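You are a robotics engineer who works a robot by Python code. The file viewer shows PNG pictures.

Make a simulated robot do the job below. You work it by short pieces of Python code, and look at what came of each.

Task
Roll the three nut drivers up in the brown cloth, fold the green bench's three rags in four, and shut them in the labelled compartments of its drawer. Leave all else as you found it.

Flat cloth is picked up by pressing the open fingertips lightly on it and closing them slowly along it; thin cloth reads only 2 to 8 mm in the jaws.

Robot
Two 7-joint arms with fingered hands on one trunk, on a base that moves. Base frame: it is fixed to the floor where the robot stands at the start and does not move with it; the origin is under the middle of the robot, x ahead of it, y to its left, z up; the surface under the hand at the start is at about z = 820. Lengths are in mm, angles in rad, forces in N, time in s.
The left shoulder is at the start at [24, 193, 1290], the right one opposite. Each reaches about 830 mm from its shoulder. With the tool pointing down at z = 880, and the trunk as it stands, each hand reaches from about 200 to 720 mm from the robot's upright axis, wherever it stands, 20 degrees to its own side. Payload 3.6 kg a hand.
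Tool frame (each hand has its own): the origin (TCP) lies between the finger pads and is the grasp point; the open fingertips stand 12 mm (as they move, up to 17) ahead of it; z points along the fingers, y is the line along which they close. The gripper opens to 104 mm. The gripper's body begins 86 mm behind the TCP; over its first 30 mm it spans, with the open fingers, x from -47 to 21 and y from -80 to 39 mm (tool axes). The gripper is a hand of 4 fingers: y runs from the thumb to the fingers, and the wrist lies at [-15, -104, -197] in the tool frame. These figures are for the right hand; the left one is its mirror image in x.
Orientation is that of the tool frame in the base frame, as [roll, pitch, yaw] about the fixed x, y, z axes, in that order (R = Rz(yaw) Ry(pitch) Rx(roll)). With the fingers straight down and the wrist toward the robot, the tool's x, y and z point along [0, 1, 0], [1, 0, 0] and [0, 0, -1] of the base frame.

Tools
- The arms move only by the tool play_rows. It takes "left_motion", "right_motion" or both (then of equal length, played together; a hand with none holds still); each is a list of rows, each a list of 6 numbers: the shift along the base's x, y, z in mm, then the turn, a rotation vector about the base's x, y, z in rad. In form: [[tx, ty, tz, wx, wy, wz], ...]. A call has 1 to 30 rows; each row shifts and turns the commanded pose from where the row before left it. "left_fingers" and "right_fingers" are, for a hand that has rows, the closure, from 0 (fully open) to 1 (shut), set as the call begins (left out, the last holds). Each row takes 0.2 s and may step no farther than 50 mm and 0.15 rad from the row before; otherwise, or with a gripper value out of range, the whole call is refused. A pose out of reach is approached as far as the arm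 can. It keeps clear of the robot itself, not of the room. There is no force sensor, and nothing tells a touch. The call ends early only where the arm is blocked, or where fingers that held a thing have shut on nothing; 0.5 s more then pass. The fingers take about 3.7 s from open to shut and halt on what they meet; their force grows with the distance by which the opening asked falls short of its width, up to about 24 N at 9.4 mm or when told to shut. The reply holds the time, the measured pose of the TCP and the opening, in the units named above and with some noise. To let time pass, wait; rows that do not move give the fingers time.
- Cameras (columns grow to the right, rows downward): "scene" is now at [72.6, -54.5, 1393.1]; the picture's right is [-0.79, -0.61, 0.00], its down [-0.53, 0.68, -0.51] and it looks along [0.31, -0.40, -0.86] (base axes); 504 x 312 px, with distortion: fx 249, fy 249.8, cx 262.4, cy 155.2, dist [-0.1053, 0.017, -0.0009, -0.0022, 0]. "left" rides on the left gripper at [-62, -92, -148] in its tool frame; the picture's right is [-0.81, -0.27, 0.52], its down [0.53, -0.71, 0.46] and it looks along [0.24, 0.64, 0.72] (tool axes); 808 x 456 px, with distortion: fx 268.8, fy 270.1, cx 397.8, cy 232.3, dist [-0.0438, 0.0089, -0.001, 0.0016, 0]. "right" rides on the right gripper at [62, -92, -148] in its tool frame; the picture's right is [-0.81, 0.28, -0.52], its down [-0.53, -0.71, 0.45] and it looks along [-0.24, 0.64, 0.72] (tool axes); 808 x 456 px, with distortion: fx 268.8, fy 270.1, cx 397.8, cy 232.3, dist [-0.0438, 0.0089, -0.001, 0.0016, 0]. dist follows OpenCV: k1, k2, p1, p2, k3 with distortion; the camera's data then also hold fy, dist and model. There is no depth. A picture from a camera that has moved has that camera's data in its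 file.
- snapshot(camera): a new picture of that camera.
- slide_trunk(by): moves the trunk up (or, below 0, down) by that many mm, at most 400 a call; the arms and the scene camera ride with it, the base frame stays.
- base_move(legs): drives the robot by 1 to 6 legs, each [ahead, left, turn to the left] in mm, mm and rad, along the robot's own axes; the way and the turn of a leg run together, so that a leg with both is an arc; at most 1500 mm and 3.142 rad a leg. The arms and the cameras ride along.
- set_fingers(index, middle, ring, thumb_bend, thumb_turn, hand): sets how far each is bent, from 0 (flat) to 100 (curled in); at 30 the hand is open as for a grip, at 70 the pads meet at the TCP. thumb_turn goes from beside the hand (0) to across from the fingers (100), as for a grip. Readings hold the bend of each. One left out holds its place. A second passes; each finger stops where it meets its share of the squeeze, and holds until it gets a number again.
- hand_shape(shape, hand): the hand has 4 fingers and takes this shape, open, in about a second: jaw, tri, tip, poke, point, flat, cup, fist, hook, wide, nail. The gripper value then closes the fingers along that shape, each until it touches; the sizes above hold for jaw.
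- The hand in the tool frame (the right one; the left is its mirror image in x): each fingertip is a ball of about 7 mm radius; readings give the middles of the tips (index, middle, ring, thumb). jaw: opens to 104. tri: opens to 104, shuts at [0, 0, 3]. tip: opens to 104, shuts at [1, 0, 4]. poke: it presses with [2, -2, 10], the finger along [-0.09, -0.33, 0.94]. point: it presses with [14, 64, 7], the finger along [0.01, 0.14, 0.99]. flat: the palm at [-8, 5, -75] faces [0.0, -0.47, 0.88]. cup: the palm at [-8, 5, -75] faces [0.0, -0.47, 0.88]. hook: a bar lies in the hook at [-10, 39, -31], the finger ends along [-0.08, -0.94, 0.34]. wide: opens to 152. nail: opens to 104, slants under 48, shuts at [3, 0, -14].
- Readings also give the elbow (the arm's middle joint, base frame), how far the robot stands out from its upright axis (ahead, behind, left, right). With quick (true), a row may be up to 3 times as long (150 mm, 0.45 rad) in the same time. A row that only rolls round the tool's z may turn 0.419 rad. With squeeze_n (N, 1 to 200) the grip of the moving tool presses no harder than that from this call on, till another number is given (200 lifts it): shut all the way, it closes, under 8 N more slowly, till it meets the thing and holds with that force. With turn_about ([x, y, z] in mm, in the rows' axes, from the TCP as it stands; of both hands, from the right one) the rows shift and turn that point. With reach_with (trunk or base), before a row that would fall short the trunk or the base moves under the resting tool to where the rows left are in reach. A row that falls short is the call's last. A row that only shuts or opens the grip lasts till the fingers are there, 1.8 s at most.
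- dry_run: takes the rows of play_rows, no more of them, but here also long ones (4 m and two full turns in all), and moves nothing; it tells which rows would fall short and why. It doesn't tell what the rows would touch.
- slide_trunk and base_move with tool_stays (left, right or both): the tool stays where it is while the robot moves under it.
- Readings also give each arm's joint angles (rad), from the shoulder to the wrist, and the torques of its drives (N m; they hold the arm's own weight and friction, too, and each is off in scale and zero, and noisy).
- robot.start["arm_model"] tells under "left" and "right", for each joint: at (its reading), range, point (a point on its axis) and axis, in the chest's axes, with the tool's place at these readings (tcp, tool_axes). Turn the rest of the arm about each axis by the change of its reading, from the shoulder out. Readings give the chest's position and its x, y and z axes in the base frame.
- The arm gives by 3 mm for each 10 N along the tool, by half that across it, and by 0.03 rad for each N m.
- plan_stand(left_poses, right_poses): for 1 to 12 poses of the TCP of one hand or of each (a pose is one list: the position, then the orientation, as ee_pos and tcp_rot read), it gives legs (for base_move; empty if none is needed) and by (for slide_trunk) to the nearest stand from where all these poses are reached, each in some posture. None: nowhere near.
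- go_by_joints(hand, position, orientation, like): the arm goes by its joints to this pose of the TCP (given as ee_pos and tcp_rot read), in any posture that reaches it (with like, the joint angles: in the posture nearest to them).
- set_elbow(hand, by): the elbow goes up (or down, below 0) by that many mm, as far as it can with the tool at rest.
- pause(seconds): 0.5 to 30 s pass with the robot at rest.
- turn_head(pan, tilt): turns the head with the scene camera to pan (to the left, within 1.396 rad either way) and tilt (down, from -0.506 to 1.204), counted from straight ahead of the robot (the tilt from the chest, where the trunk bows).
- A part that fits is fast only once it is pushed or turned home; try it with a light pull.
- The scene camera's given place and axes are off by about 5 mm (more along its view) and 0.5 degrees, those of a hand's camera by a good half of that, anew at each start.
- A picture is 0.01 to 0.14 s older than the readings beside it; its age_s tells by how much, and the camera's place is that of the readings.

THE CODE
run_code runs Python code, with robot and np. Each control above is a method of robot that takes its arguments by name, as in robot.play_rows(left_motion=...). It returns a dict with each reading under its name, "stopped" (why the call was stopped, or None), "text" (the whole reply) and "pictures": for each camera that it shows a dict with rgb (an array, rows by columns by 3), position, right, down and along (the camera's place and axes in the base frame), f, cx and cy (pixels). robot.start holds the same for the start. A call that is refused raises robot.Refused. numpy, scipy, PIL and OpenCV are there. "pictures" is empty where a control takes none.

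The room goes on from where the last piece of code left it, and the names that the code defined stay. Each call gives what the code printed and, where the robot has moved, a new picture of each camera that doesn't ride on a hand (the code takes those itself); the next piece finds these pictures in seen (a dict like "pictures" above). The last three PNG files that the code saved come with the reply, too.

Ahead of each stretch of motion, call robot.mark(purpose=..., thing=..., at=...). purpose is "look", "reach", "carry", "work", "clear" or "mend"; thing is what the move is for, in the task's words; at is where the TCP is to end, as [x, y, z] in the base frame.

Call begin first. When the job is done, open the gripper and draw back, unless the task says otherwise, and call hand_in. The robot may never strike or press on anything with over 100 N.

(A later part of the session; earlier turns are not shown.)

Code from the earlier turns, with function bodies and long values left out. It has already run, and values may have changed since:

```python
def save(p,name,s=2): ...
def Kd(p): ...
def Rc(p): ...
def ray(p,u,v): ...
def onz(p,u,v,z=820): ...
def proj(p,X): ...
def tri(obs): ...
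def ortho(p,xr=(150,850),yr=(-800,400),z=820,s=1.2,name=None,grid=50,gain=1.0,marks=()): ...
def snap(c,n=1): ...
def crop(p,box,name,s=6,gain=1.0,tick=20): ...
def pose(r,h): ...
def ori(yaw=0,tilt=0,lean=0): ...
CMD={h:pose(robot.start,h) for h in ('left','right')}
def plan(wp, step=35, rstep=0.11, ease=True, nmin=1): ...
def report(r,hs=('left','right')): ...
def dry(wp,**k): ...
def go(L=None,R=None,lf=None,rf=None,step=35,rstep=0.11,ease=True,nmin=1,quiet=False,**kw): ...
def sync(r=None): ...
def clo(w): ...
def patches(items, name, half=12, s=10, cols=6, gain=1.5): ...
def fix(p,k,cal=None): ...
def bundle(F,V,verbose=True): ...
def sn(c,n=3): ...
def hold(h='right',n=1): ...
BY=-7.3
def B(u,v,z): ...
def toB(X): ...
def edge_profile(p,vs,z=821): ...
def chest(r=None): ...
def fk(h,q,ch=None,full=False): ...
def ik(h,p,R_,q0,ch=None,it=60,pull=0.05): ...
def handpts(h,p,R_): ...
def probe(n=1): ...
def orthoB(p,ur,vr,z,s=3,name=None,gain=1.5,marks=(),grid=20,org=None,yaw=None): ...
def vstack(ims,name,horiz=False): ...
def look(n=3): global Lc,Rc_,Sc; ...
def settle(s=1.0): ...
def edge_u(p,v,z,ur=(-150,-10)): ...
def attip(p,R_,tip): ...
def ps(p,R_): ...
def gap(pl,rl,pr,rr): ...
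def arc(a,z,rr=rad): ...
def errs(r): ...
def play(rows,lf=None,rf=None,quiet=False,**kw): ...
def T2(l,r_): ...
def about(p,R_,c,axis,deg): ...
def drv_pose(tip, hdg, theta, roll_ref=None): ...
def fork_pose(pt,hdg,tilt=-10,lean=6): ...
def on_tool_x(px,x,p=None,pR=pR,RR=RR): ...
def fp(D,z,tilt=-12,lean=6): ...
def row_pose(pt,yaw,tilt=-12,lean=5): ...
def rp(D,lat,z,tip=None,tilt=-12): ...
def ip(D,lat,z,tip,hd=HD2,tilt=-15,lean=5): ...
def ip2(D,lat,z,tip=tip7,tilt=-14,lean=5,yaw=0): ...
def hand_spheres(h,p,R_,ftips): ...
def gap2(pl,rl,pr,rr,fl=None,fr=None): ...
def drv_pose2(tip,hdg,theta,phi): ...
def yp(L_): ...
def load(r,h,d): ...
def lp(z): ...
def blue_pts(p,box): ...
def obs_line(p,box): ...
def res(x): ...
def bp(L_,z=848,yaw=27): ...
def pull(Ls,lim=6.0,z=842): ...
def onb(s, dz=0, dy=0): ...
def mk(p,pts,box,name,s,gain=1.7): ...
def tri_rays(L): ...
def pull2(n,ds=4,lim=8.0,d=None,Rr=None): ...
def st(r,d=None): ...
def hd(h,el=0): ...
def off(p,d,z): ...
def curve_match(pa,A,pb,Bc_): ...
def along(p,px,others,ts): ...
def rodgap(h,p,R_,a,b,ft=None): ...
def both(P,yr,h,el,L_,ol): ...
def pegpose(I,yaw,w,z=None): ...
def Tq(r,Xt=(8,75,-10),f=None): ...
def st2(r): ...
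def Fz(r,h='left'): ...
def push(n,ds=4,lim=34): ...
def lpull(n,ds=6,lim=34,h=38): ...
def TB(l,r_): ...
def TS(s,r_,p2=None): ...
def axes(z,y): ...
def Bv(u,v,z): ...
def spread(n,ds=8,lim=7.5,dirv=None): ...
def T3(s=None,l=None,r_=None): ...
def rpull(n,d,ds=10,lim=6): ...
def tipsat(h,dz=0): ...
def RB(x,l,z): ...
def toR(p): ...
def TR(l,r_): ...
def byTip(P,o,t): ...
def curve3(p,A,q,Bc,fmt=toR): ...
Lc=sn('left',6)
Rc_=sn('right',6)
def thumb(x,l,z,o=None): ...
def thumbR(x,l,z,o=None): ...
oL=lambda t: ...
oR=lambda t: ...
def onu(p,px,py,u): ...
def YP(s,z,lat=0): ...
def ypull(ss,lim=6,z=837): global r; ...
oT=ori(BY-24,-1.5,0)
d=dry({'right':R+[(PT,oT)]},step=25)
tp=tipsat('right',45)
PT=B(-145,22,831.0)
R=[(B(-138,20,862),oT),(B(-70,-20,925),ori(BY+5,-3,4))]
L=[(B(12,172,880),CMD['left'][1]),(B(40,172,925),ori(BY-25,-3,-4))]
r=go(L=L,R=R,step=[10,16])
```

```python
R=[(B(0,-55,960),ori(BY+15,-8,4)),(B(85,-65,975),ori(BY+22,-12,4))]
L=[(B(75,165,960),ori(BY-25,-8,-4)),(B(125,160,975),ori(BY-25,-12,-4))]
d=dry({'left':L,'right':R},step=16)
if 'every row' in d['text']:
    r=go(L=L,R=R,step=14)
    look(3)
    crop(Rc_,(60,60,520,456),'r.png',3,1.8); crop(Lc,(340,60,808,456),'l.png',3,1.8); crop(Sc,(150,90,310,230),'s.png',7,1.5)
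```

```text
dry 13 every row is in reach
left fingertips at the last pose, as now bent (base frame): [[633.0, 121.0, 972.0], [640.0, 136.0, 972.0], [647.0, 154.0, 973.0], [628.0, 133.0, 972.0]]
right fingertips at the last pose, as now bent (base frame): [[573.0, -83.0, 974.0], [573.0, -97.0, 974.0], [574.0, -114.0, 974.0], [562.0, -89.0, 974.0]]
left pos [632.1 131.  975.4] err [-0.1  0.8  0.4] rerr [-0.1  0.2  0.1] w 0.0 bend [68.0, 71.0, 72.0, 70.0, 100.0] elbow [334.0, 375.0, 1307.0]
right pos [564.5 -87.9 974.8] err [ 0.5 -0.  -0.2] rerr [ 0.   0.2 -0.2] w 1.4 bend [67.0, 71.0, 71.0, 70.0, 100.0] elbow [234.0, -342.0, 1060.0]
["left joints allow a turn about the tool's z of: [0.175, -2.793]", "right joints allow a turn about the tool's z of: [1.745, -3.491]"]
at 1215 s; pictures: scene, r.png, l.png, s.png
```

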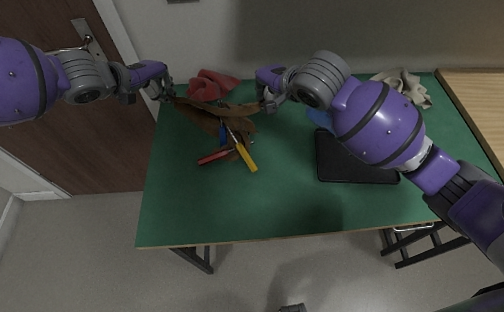

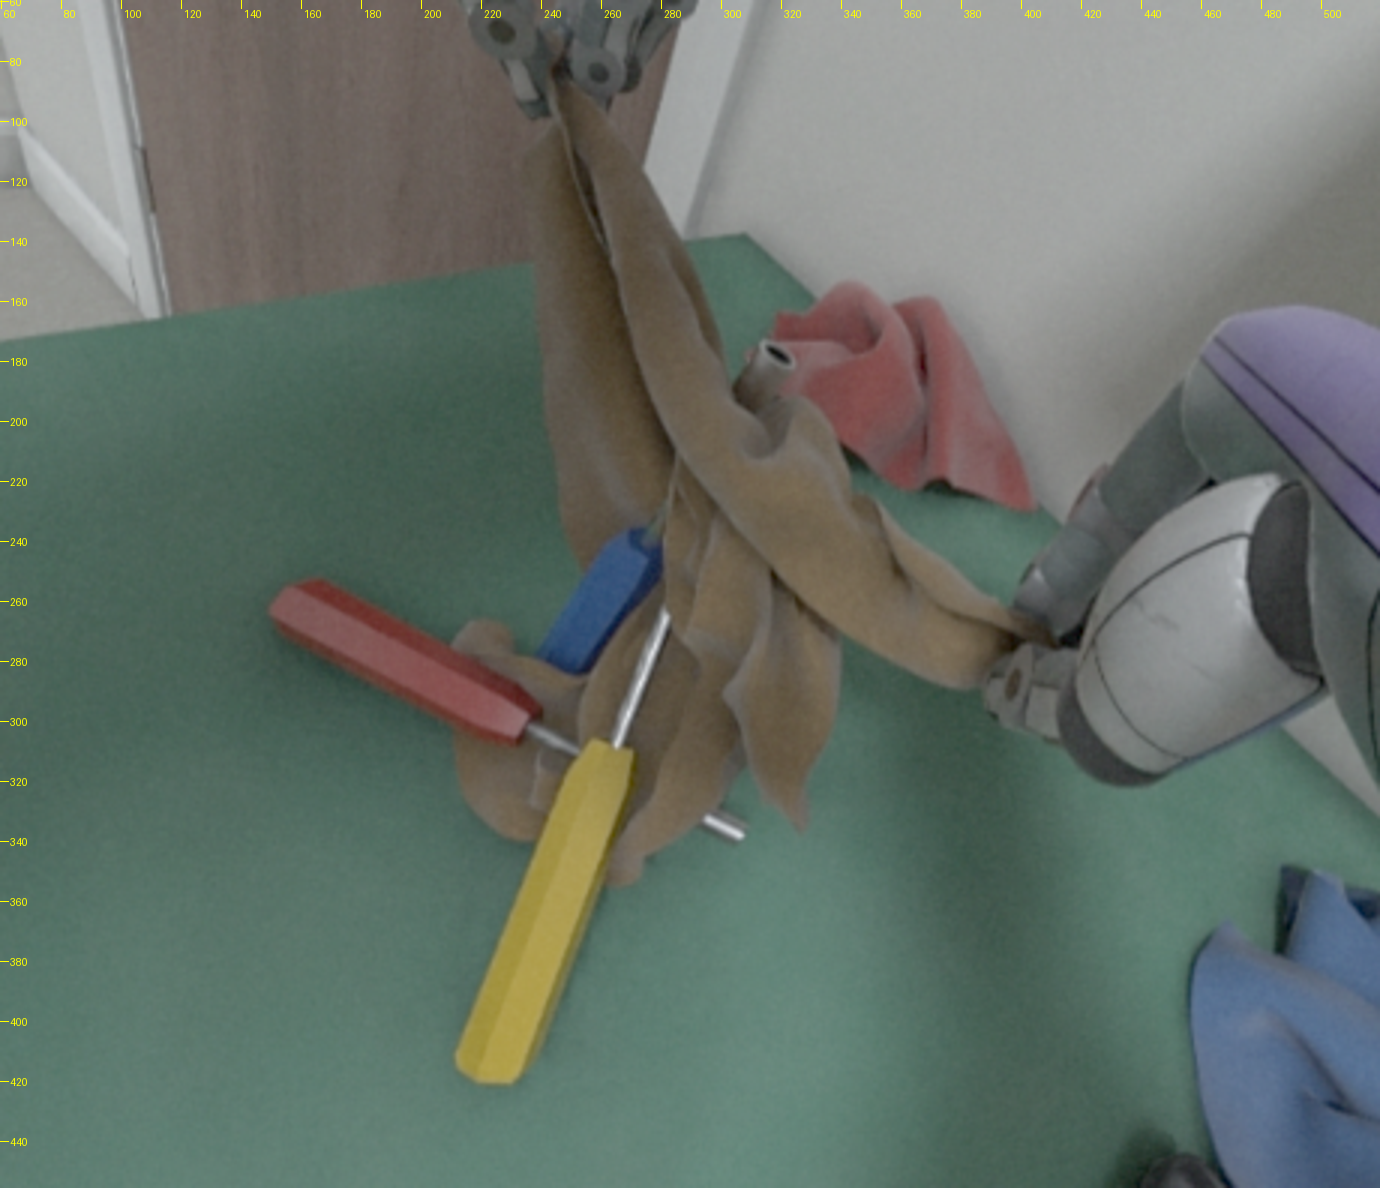

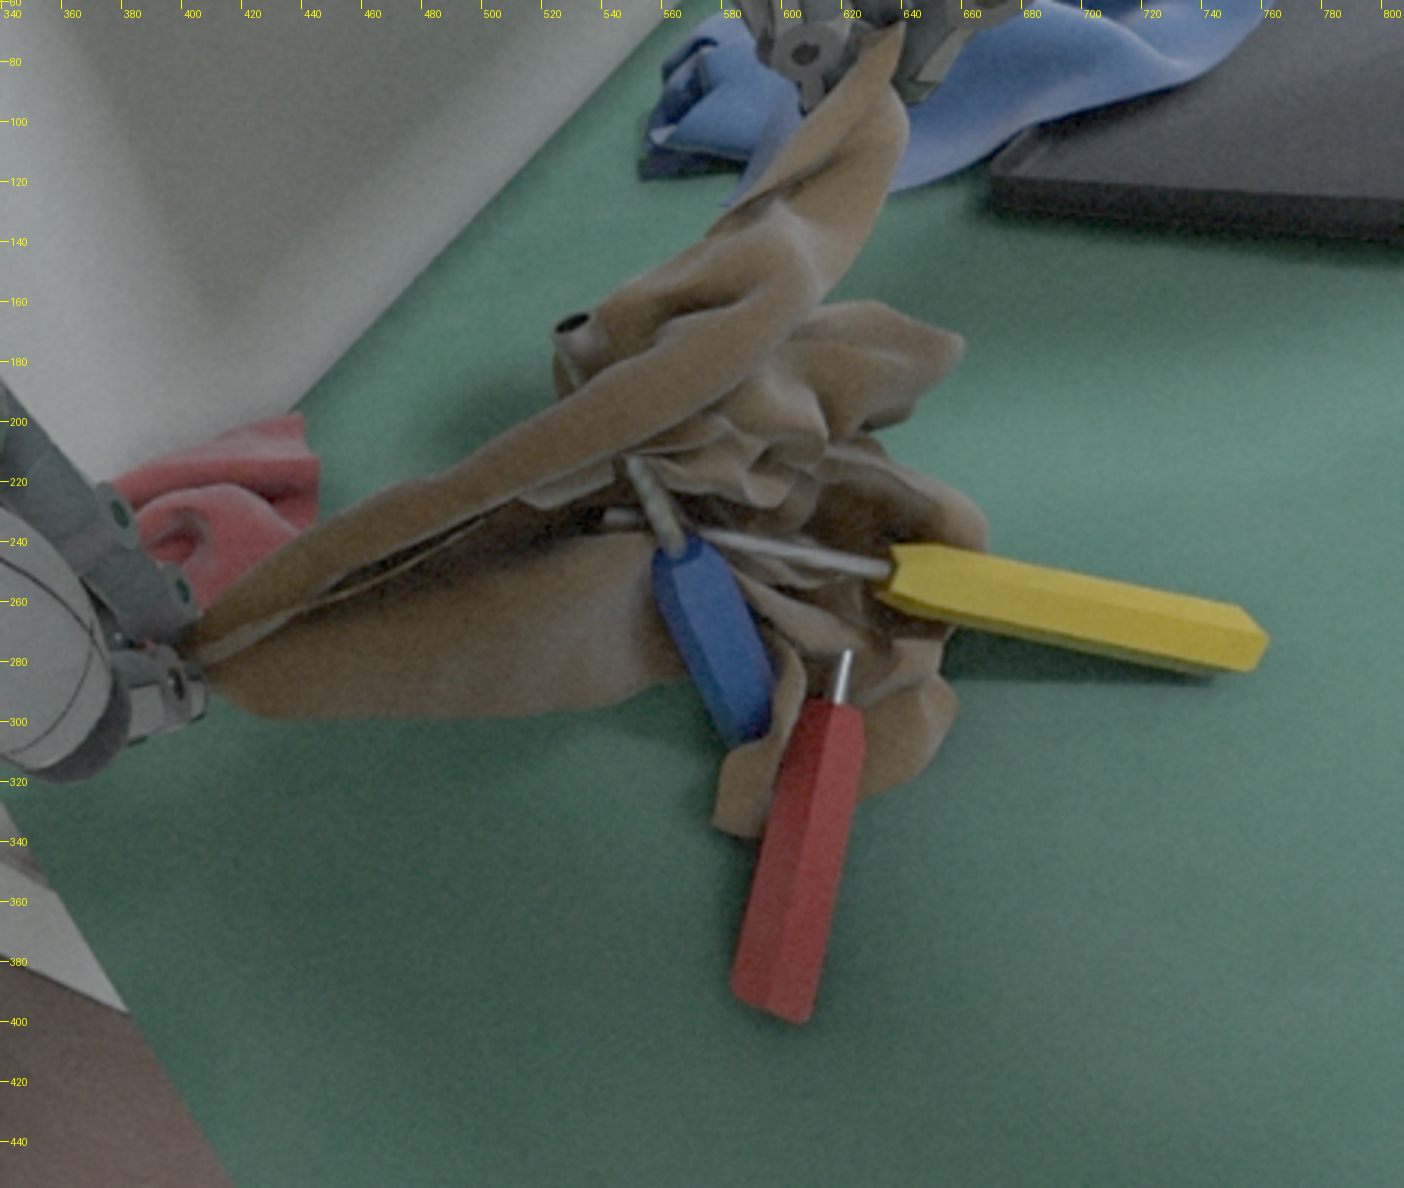

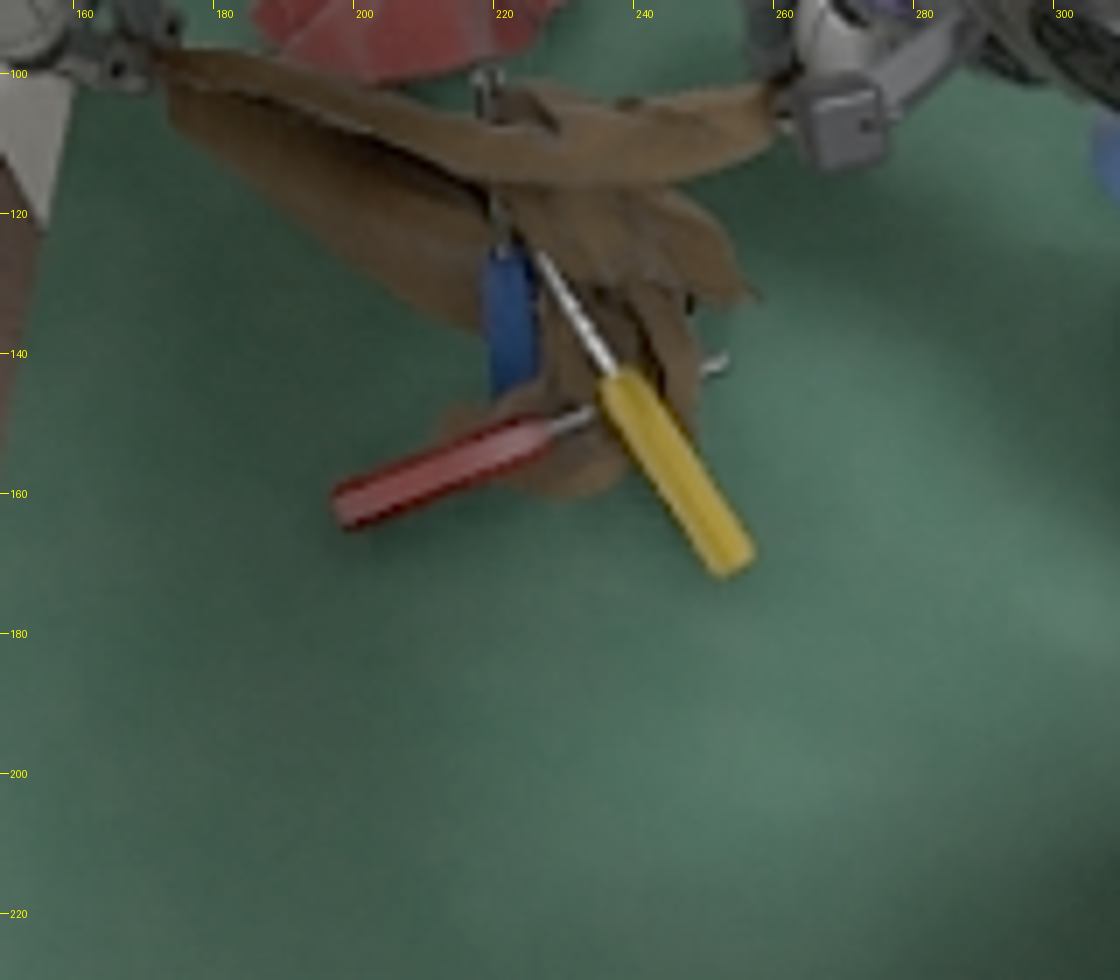

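```python
Lc=sn('left',10); Rc_=sn('right',10)
crop(Lc,(500,140,680,320),'l.png',7,2.0); crop(Rc_,(220,150,370,360),'r.png',6,2.0)
print('btip',T3((219,100),(530,167),(318,177)),'bneck',T3((221,125),(565,243),(275,237)))
print('ybutt',T3((255,170),(760,277),(222,418)),'yneck',T3((237.5,143),(637,250),(264,308)))
print('rbutt',T3((197.5,162.5),(596,397),(155,258)),'rneck',T3((228,151),(619,294),(235,302)),'rtip',T3((253,141.5),None,(307,337)))
```

```text
btip (array([103.,  37., 977.]), array([0.6, 0.1, 0.7]), 125) bneck (array([ 84.,  42., 907.]), array([1. , 0.7, 0.4]), 142)
ybutt (array([-10., -38., 830.]), array([1.9, 2.4, 0.8]), 280) yneck (array([ 51.,   3., 872.]), array([0.4, 0.4, 0.1]), 202)
rbutt (array([ 25., 114., 832.]), array([0.2, 0.3, 0.1]), 181) rneck (array([ 49.,  32., 842.]), array([0.4, 1.1, 0.9]), 200) rtip (array([ 77., -37., 841.]), array([0., 0.]), 244)
at 1219 s; pictures: l.png, r.png
```

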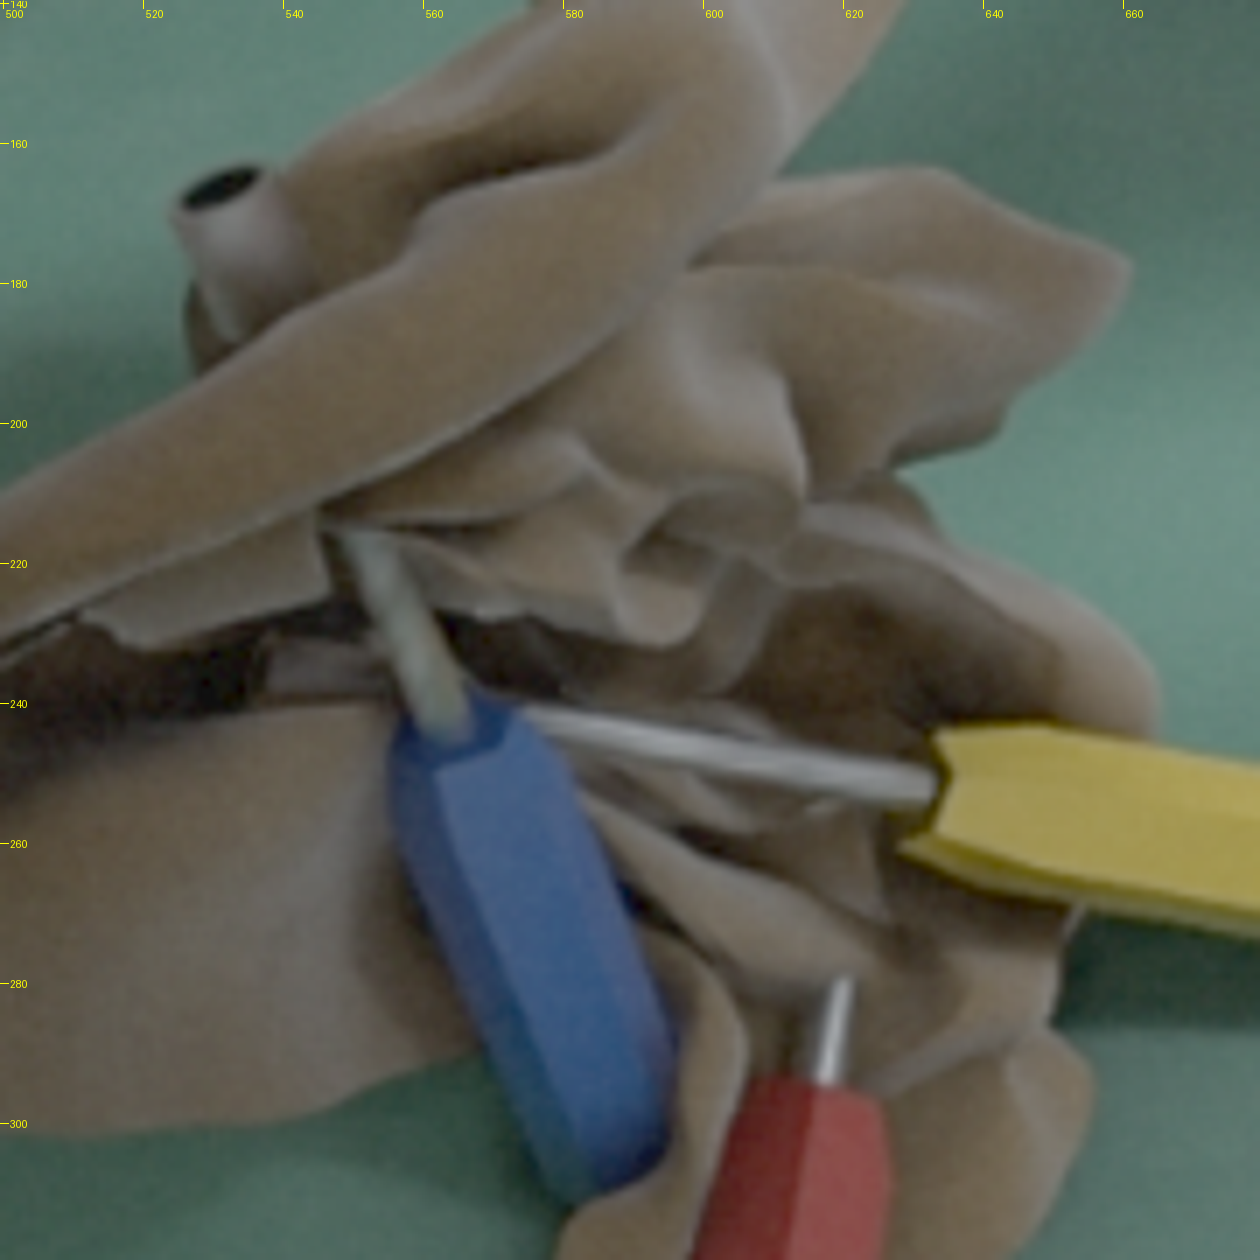

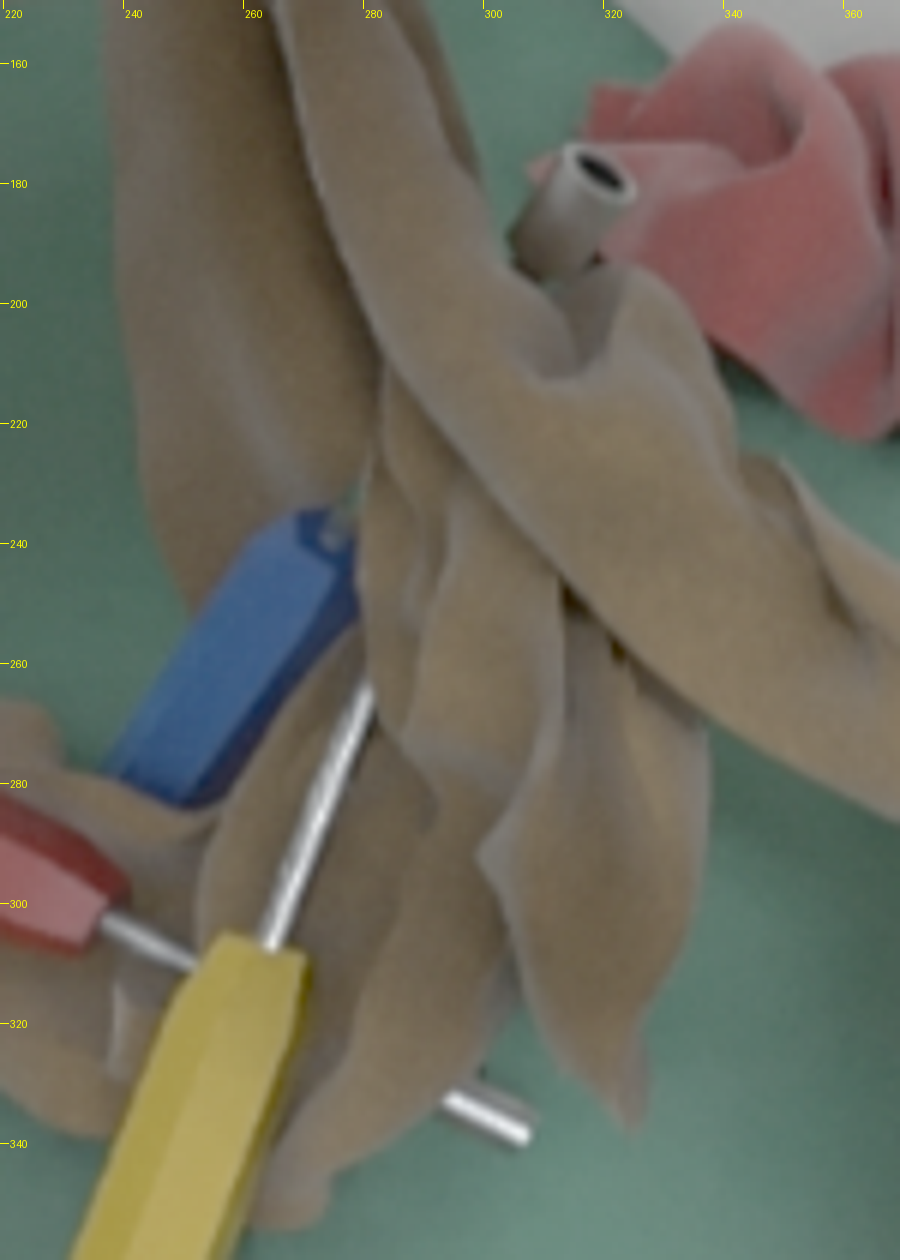

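```python
R=[(B(140,-70,945),ori(BY+22,-14,4)),(B(185,-72,885),ori(BY+22,-14,4)),(B(192,-72,848),ori(BY+22,-14,4))]
L=[(B(165,155,945),ori(BY-25,-14,-4)),(B(200,152,885),ori(BY-25,-14,-4)),(B(205,152,850),ori(BY-25,-14,-4))]
d=dry({'left':L,'right':R},step=16)
if 'every row' in d['text']:
    r=go(L=L,R=R,step=14)
    look(3)
    crop(Rc_,(0,100,460,456),'r.png',3,1.8); crop(Lc,(380,100,808,456),'l.png',3,1.8); crop(Sc,(160,80,300,200),'s.png',8,1.5)
```

```text
dry 13 every row is in reach
left fingertips at the last pose, as now bent (base frame): [[711.0, 104.0, 847.0], [719.0, 118.0, 847.0], [726.0, 136.0, 848.0], [707.0, 115.0, 847.0]]
right fingertips at the last pose, as now bent (base frame): [[678.0, -104.0, 847.0], [679.0, -117.0, 847.0], [679.0, -135.0, 847.0], [667.0, -110.0, 847.0]]
left pos [710.6 112.4 850.1] err [0.  0.3 0.1] rerr [0.1 0.1 0.1] w 0.0 bend [68.0, 71.0, 72.0, 70.0, 100.0] elbow [375.0, 243.0, 1195.0]
right pos [ 669.4 -108.6  847.7] err [ 0.2 -0.2 -0.3] rerr [ 0.1 -0.2  0.2] w 1.1 bend [67.0, 71.0, 71.0, 70.0, 100.0] elbow [270.0, -287.0, 1057.0]
["left joints allow a turn about the tool's z of: [0.175, -1.571]", "right joints allow a turn about the tool's z of: [1.745, -0.349]"]
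at 1223 s; pictures: scene, r.png, l.png, s.png
```

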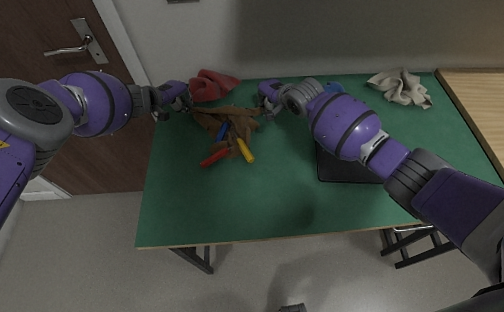

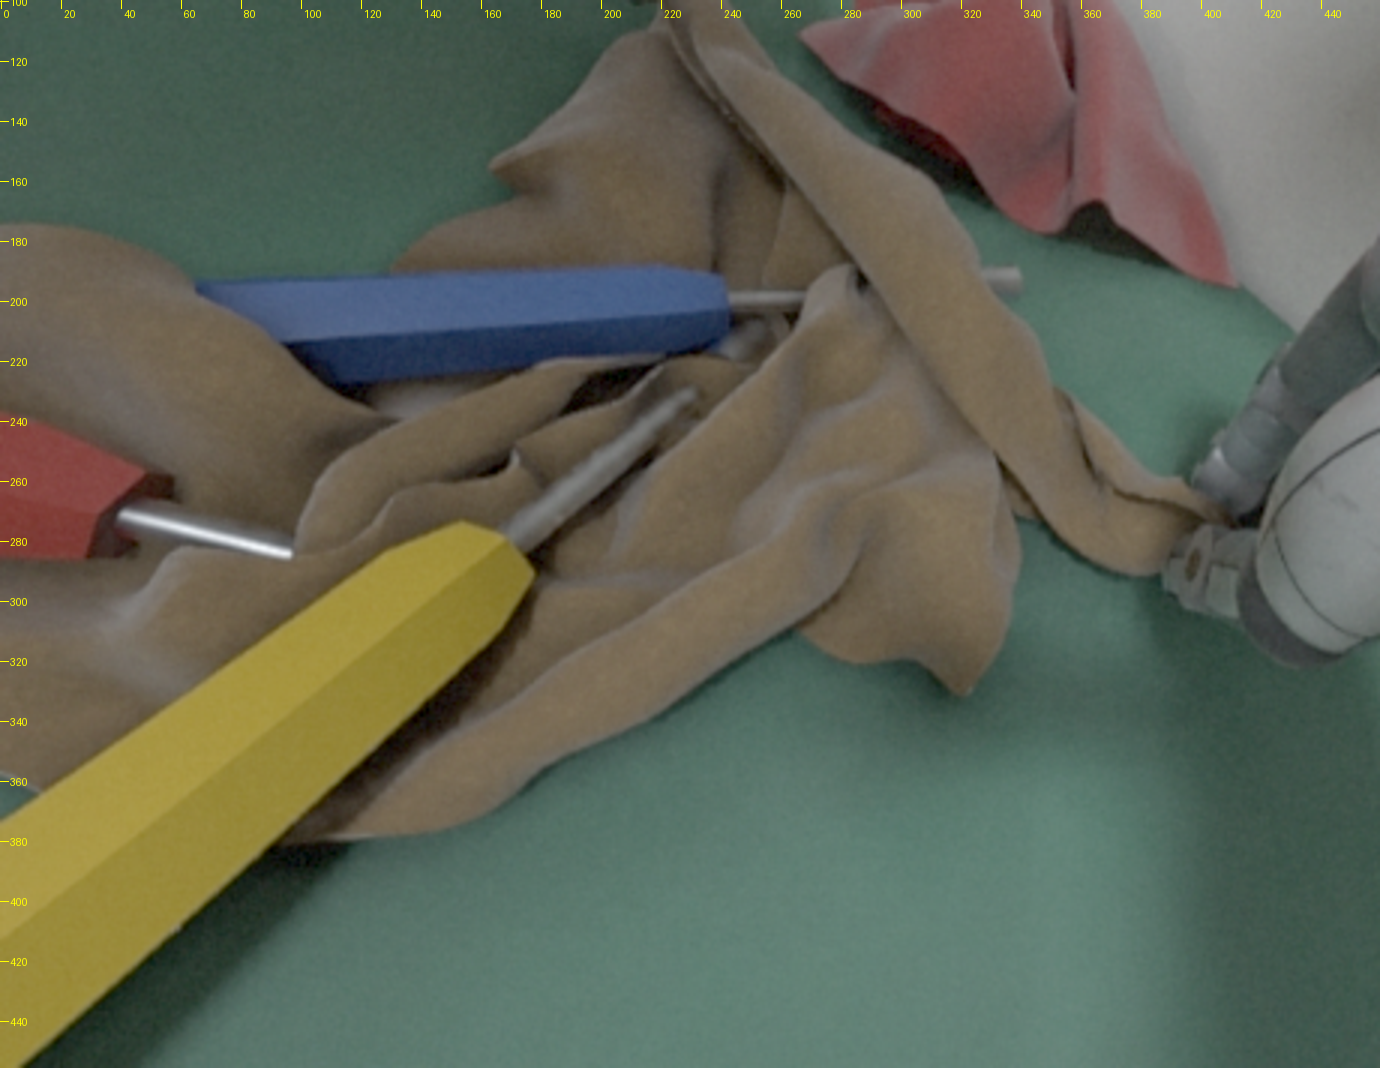

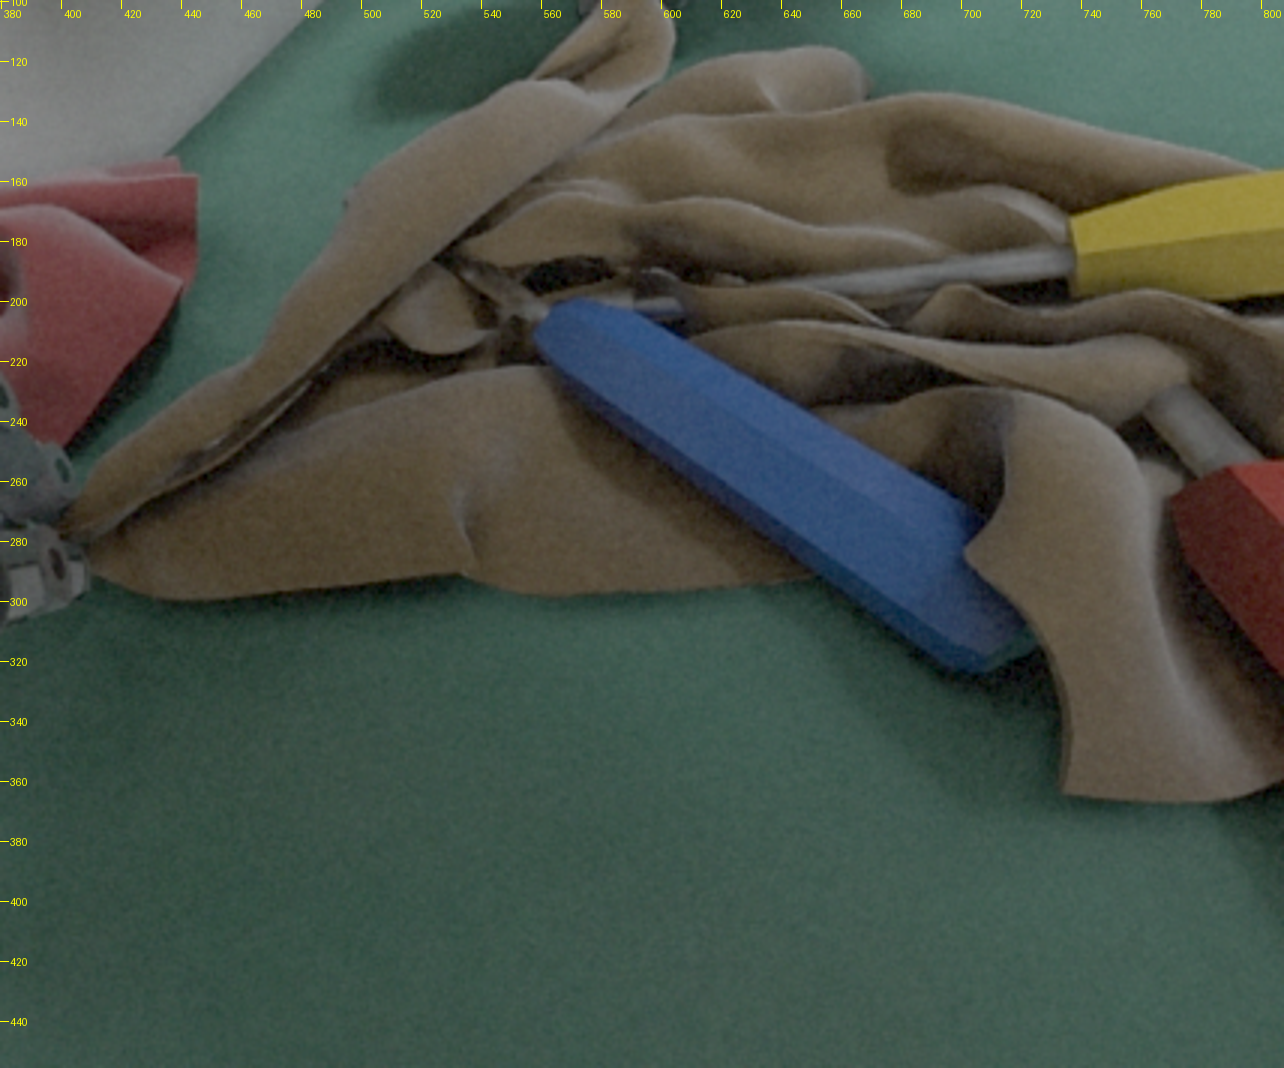

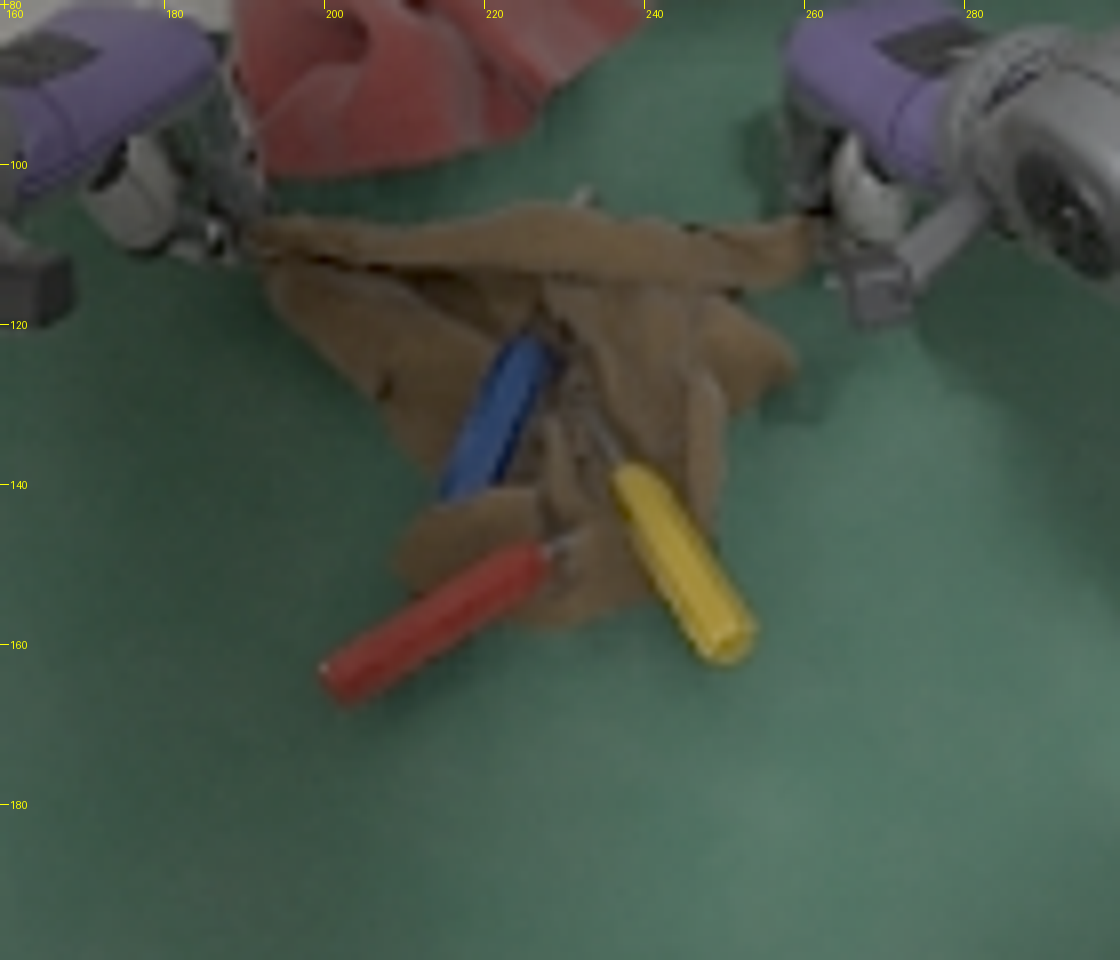

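```python
print('yneck',T3((238,138),(737,184),(168,283)),'ystitch',T3(None,(625,194),(231,231)))
yn=tri([(Sc,238,138),(Lc,737,184),(Rc_,168,283)])[0]
for z in (835,845,855,865,875): 
    X=onz(Sc,250.5,160,z); print(z,toB(X).round(),np.linalg.norm(X-yn).round())
print('bneck',T3((227,121.5),(560,208),(241,200)),'btip',T3((233,103.5),None,(339,192)))
print('rneck',T3((227,148.5),(783,256),(40,272)),toB(onz(Sc,201,166,831)).round())
```

```text
yneck (array([ 92.,   4., 838.]), array([1.5, 1.8, 0.7]), 187) ystitch (array([131.,  20., 835.]), array([2.1, 2.1]), 152)
835 [ 21. -28. 835.] 78.0
845 [ 14. -28. 845.] 84.0
855 [  8. -28. 855.] 91.0
865 [  2. -28. 865.] 99.0
875 [ -4. -29. 875.] 108.0
bneck (array([157.,  40., 834.]), array([4. , 1.9, 2.8]), 123) btip (array([227.,  18., 841.]), array([0.8, 0.8]), 136)
rneck (array([ 65.,  36., 831.]), array([0.2, 2.2, 2.4]), 183) [ 14. 104. 831.]
at 1223 s; pictures: none, as the robot has not moved
```

```python
ya=np.array([np.cos(np.radians(23.5)),np.sin(np.radians(23.5)),0]); yb=np.array([18.,-28,0])
oY=ori(BY+110,-2,0)
r=play(hold('right',1),rf=clo(38))
R=[(B(185,-85,885),ori(BY+30,-12,4)),(B(110,-70,905),ori(BY+70,-6,2)),(YP(18,880),oY)]
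d=dry({'right':R+[(YP(18,836),oY)]},step=25)
for b in R: print(gap2(*CMD['left'],*b))
if 'every row' in d['text']:
    robot.mark(purpose='mend',thing='yellow nut driver: draw it out of the cloth',at=list(map(float,YP(18,836))))
    r=go(R=R,step=25,rstep=0.13)
    look(3)
    tp=tipsat('right',44)
    mk(Rc_,tp,(200,100,640,456),'r.png',3); orthoB(Rc_,(-20,140),(-80,100),836,6,'a.png',1.8,marks=tp); orthoB(Sc,(-20,140),(-80,100),836,6,'b.png',1.8,marks=tp)
```

```text
right pos [ 669.4 -108.8  847.8] err [ 0.2 -0.4 -0.2] rerr [ 0.1 -0.2  0.2] w 37.0 bend [55.0, 56.0, 55.0, 56.0, 100.0] elbow [270.0, -287.0, 1057.0]
["right joints allow a turn about the tool's z of: [1.745, -0.349]"]
dry 19 every row is in reach
right fingertips at the last pose, as now bent (base frame): [[508.0, -14.0, 833.0], [525.0, -10.0, 833.0], [541.0, -5.0, 837.0], [526.0, -64.0, 832.0]]
(np.float64(191.0), 2, 1)
(np.float64(171.5), 28, 2)
(np.float64(110.6), 28, 12)
right pos [519.7 -38.3 880.1] err [ 0.2 -0.7  0.1] rerr [ 0.1  0.1 -0.1] w 37.0 bend [55.0, 56.0, 55.0, 56.0, 100.0] elbow [315.0, -295.0, 1107.0]
["right joints allow a turn about the tool's z of: [3.316, -1.047]"]
at 1228 s; pictures: scene, r.png, a.png, b.png
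```

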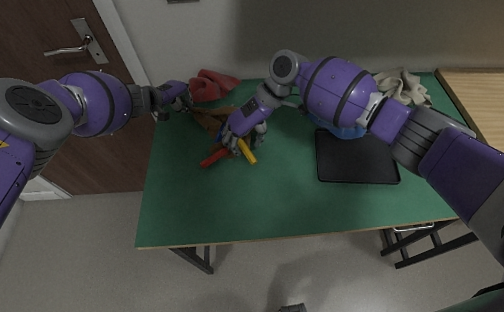

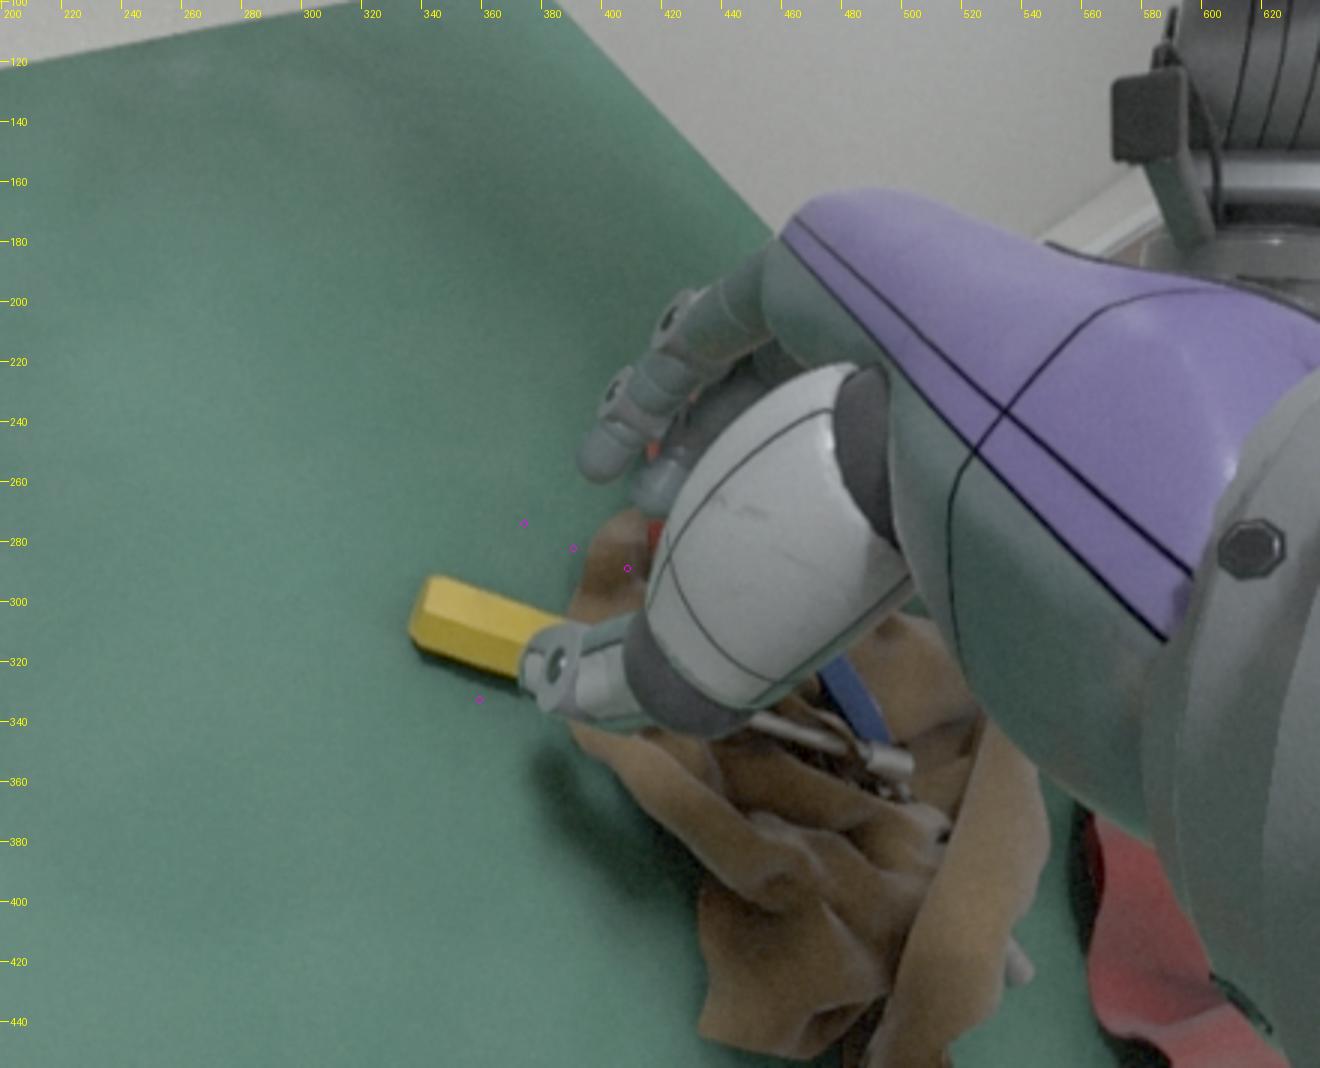

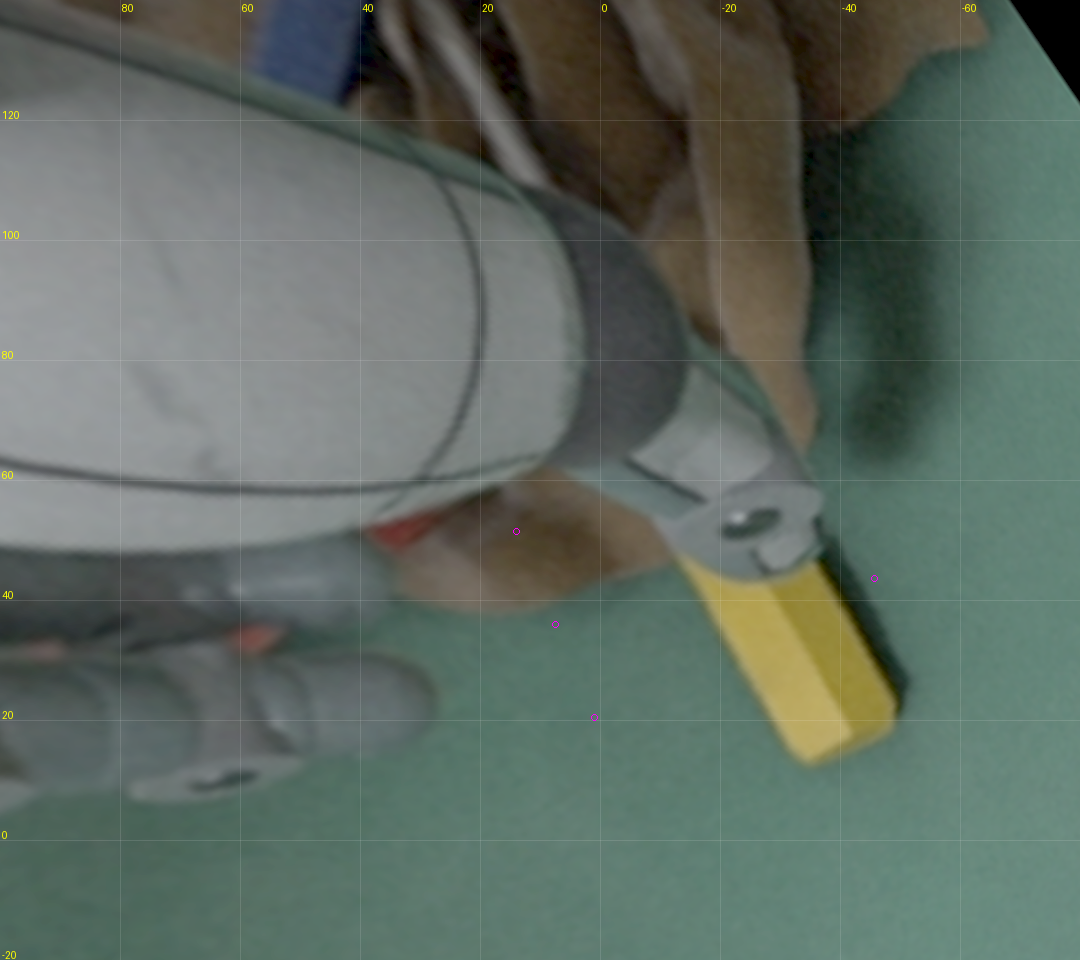

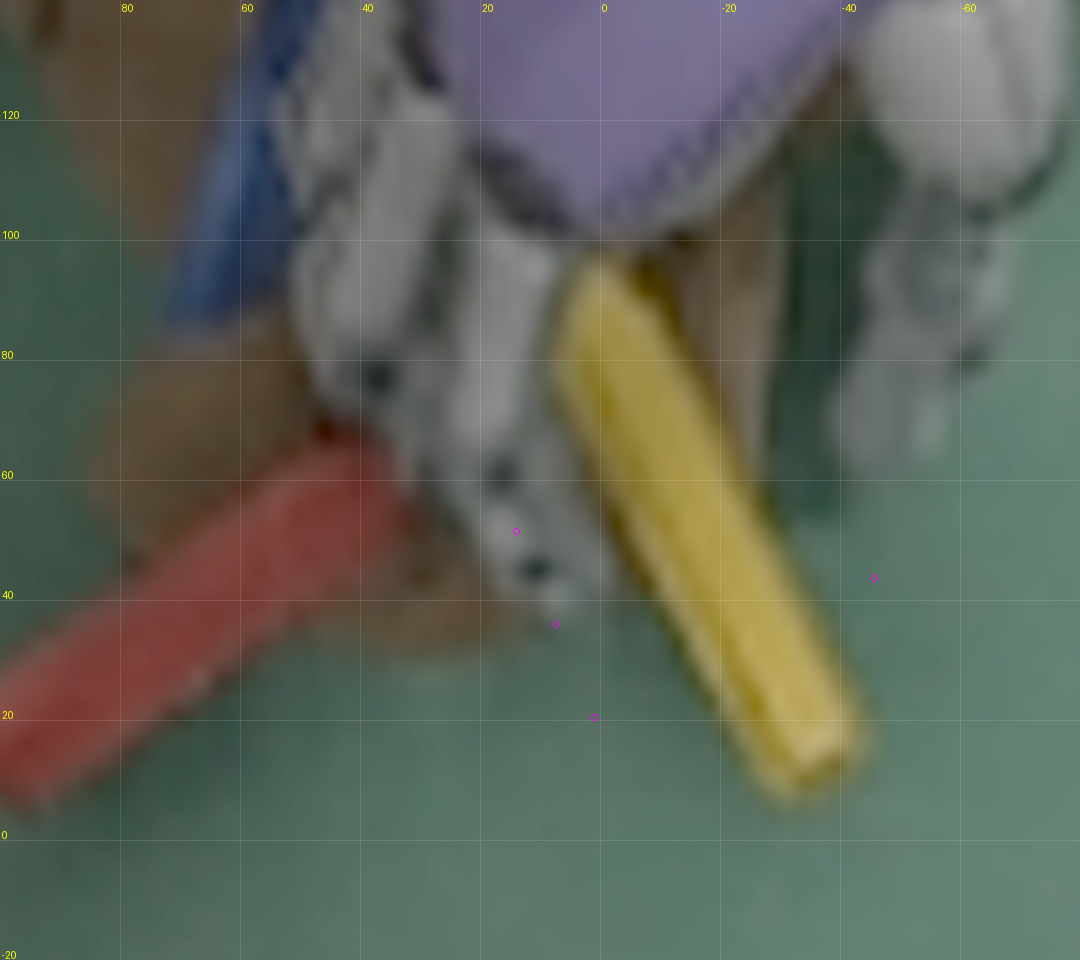

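```python
look(6)
crop(Rc_,(430,290,560,440),'r.png',8,2.0)
print(T3((250.5,160),None,(341,302)))
for z in (826,830,834,838): print(z,toB(onz(Rc_,341,302,z)).round(),toB(onz(Rc_,375,315,z)).round(),toB(onz(Rc_,495,353,z+4)).round())
```

```text
(array([ 21., -32., 827.]), array([5.7, 5.7]), 261)
826 [ 18. -36. 826.] [ 45. -22. 826.] [162.  45. 830.]
830 [ 18. -38. 830.] [ 44. -24. 830.] [159.  41. 834.]
834 [ 17. -40. 834.] [ 44. -27. 834.] [156.  37. 838.]
838 [ 17. -42. 838.] [ 43. -29. 838.] [153.  34. 842.]
at 1228 s; pictures: r.png
```

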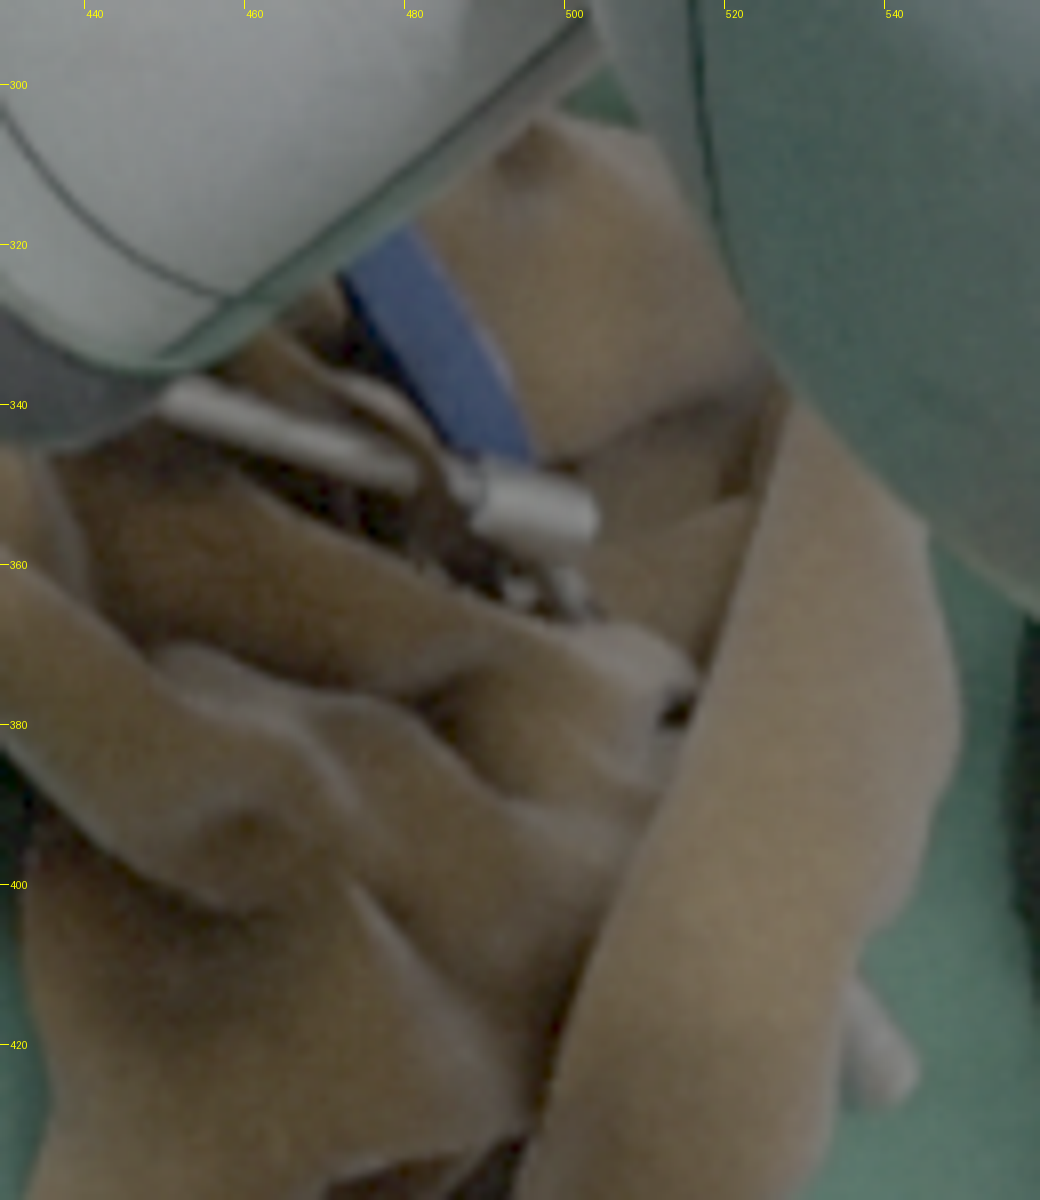

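```python
ya=np.array([np.cos(np.radians(28)),np.sin(np.radians(28)),0]); yb=np.array([18.,-37,0])
oY=ori(BY+118,-2,0)
r=go(R=[(YP(17,855),oY),(YP(17,834.5),oY)],step=[18,9])
r=play(hold('right',1),rf=1.0,squeeze_n=20)
look(3)
crop(Rc_,(300,180,640,456),'r.png',4,1.8); crop(Lc,(380,100,808,456),'l.png',3,1.8)
```

```text
right pos [517.5 -46.1 834.3] err [ 0.5 -0.5 -0.2] rerr [ 0.1 -0.3 -0.1] w 37.0 bend [55.0, 56.0, 55.0, 56.0, 100.0] elbow [318.0, -270.0, 1099.0]
["right joints allow a turn about the tool's z of: [4.189, -0.524]"]
right pos [517.2 -46.  833.9] err [ 0.2 -0.4 -0.6] rerr [ 0.  -0.3 -0.1] w 12.6 bend [66.0, 66.0, 66.0, 64.0, 100.0] elbow [318.0, -270.0, 1099.0]
["right joints allow a turn about the tool's z of: [4.189, -0.524]"]
at 1231 s; pictures: scene, r.png, l.png
```

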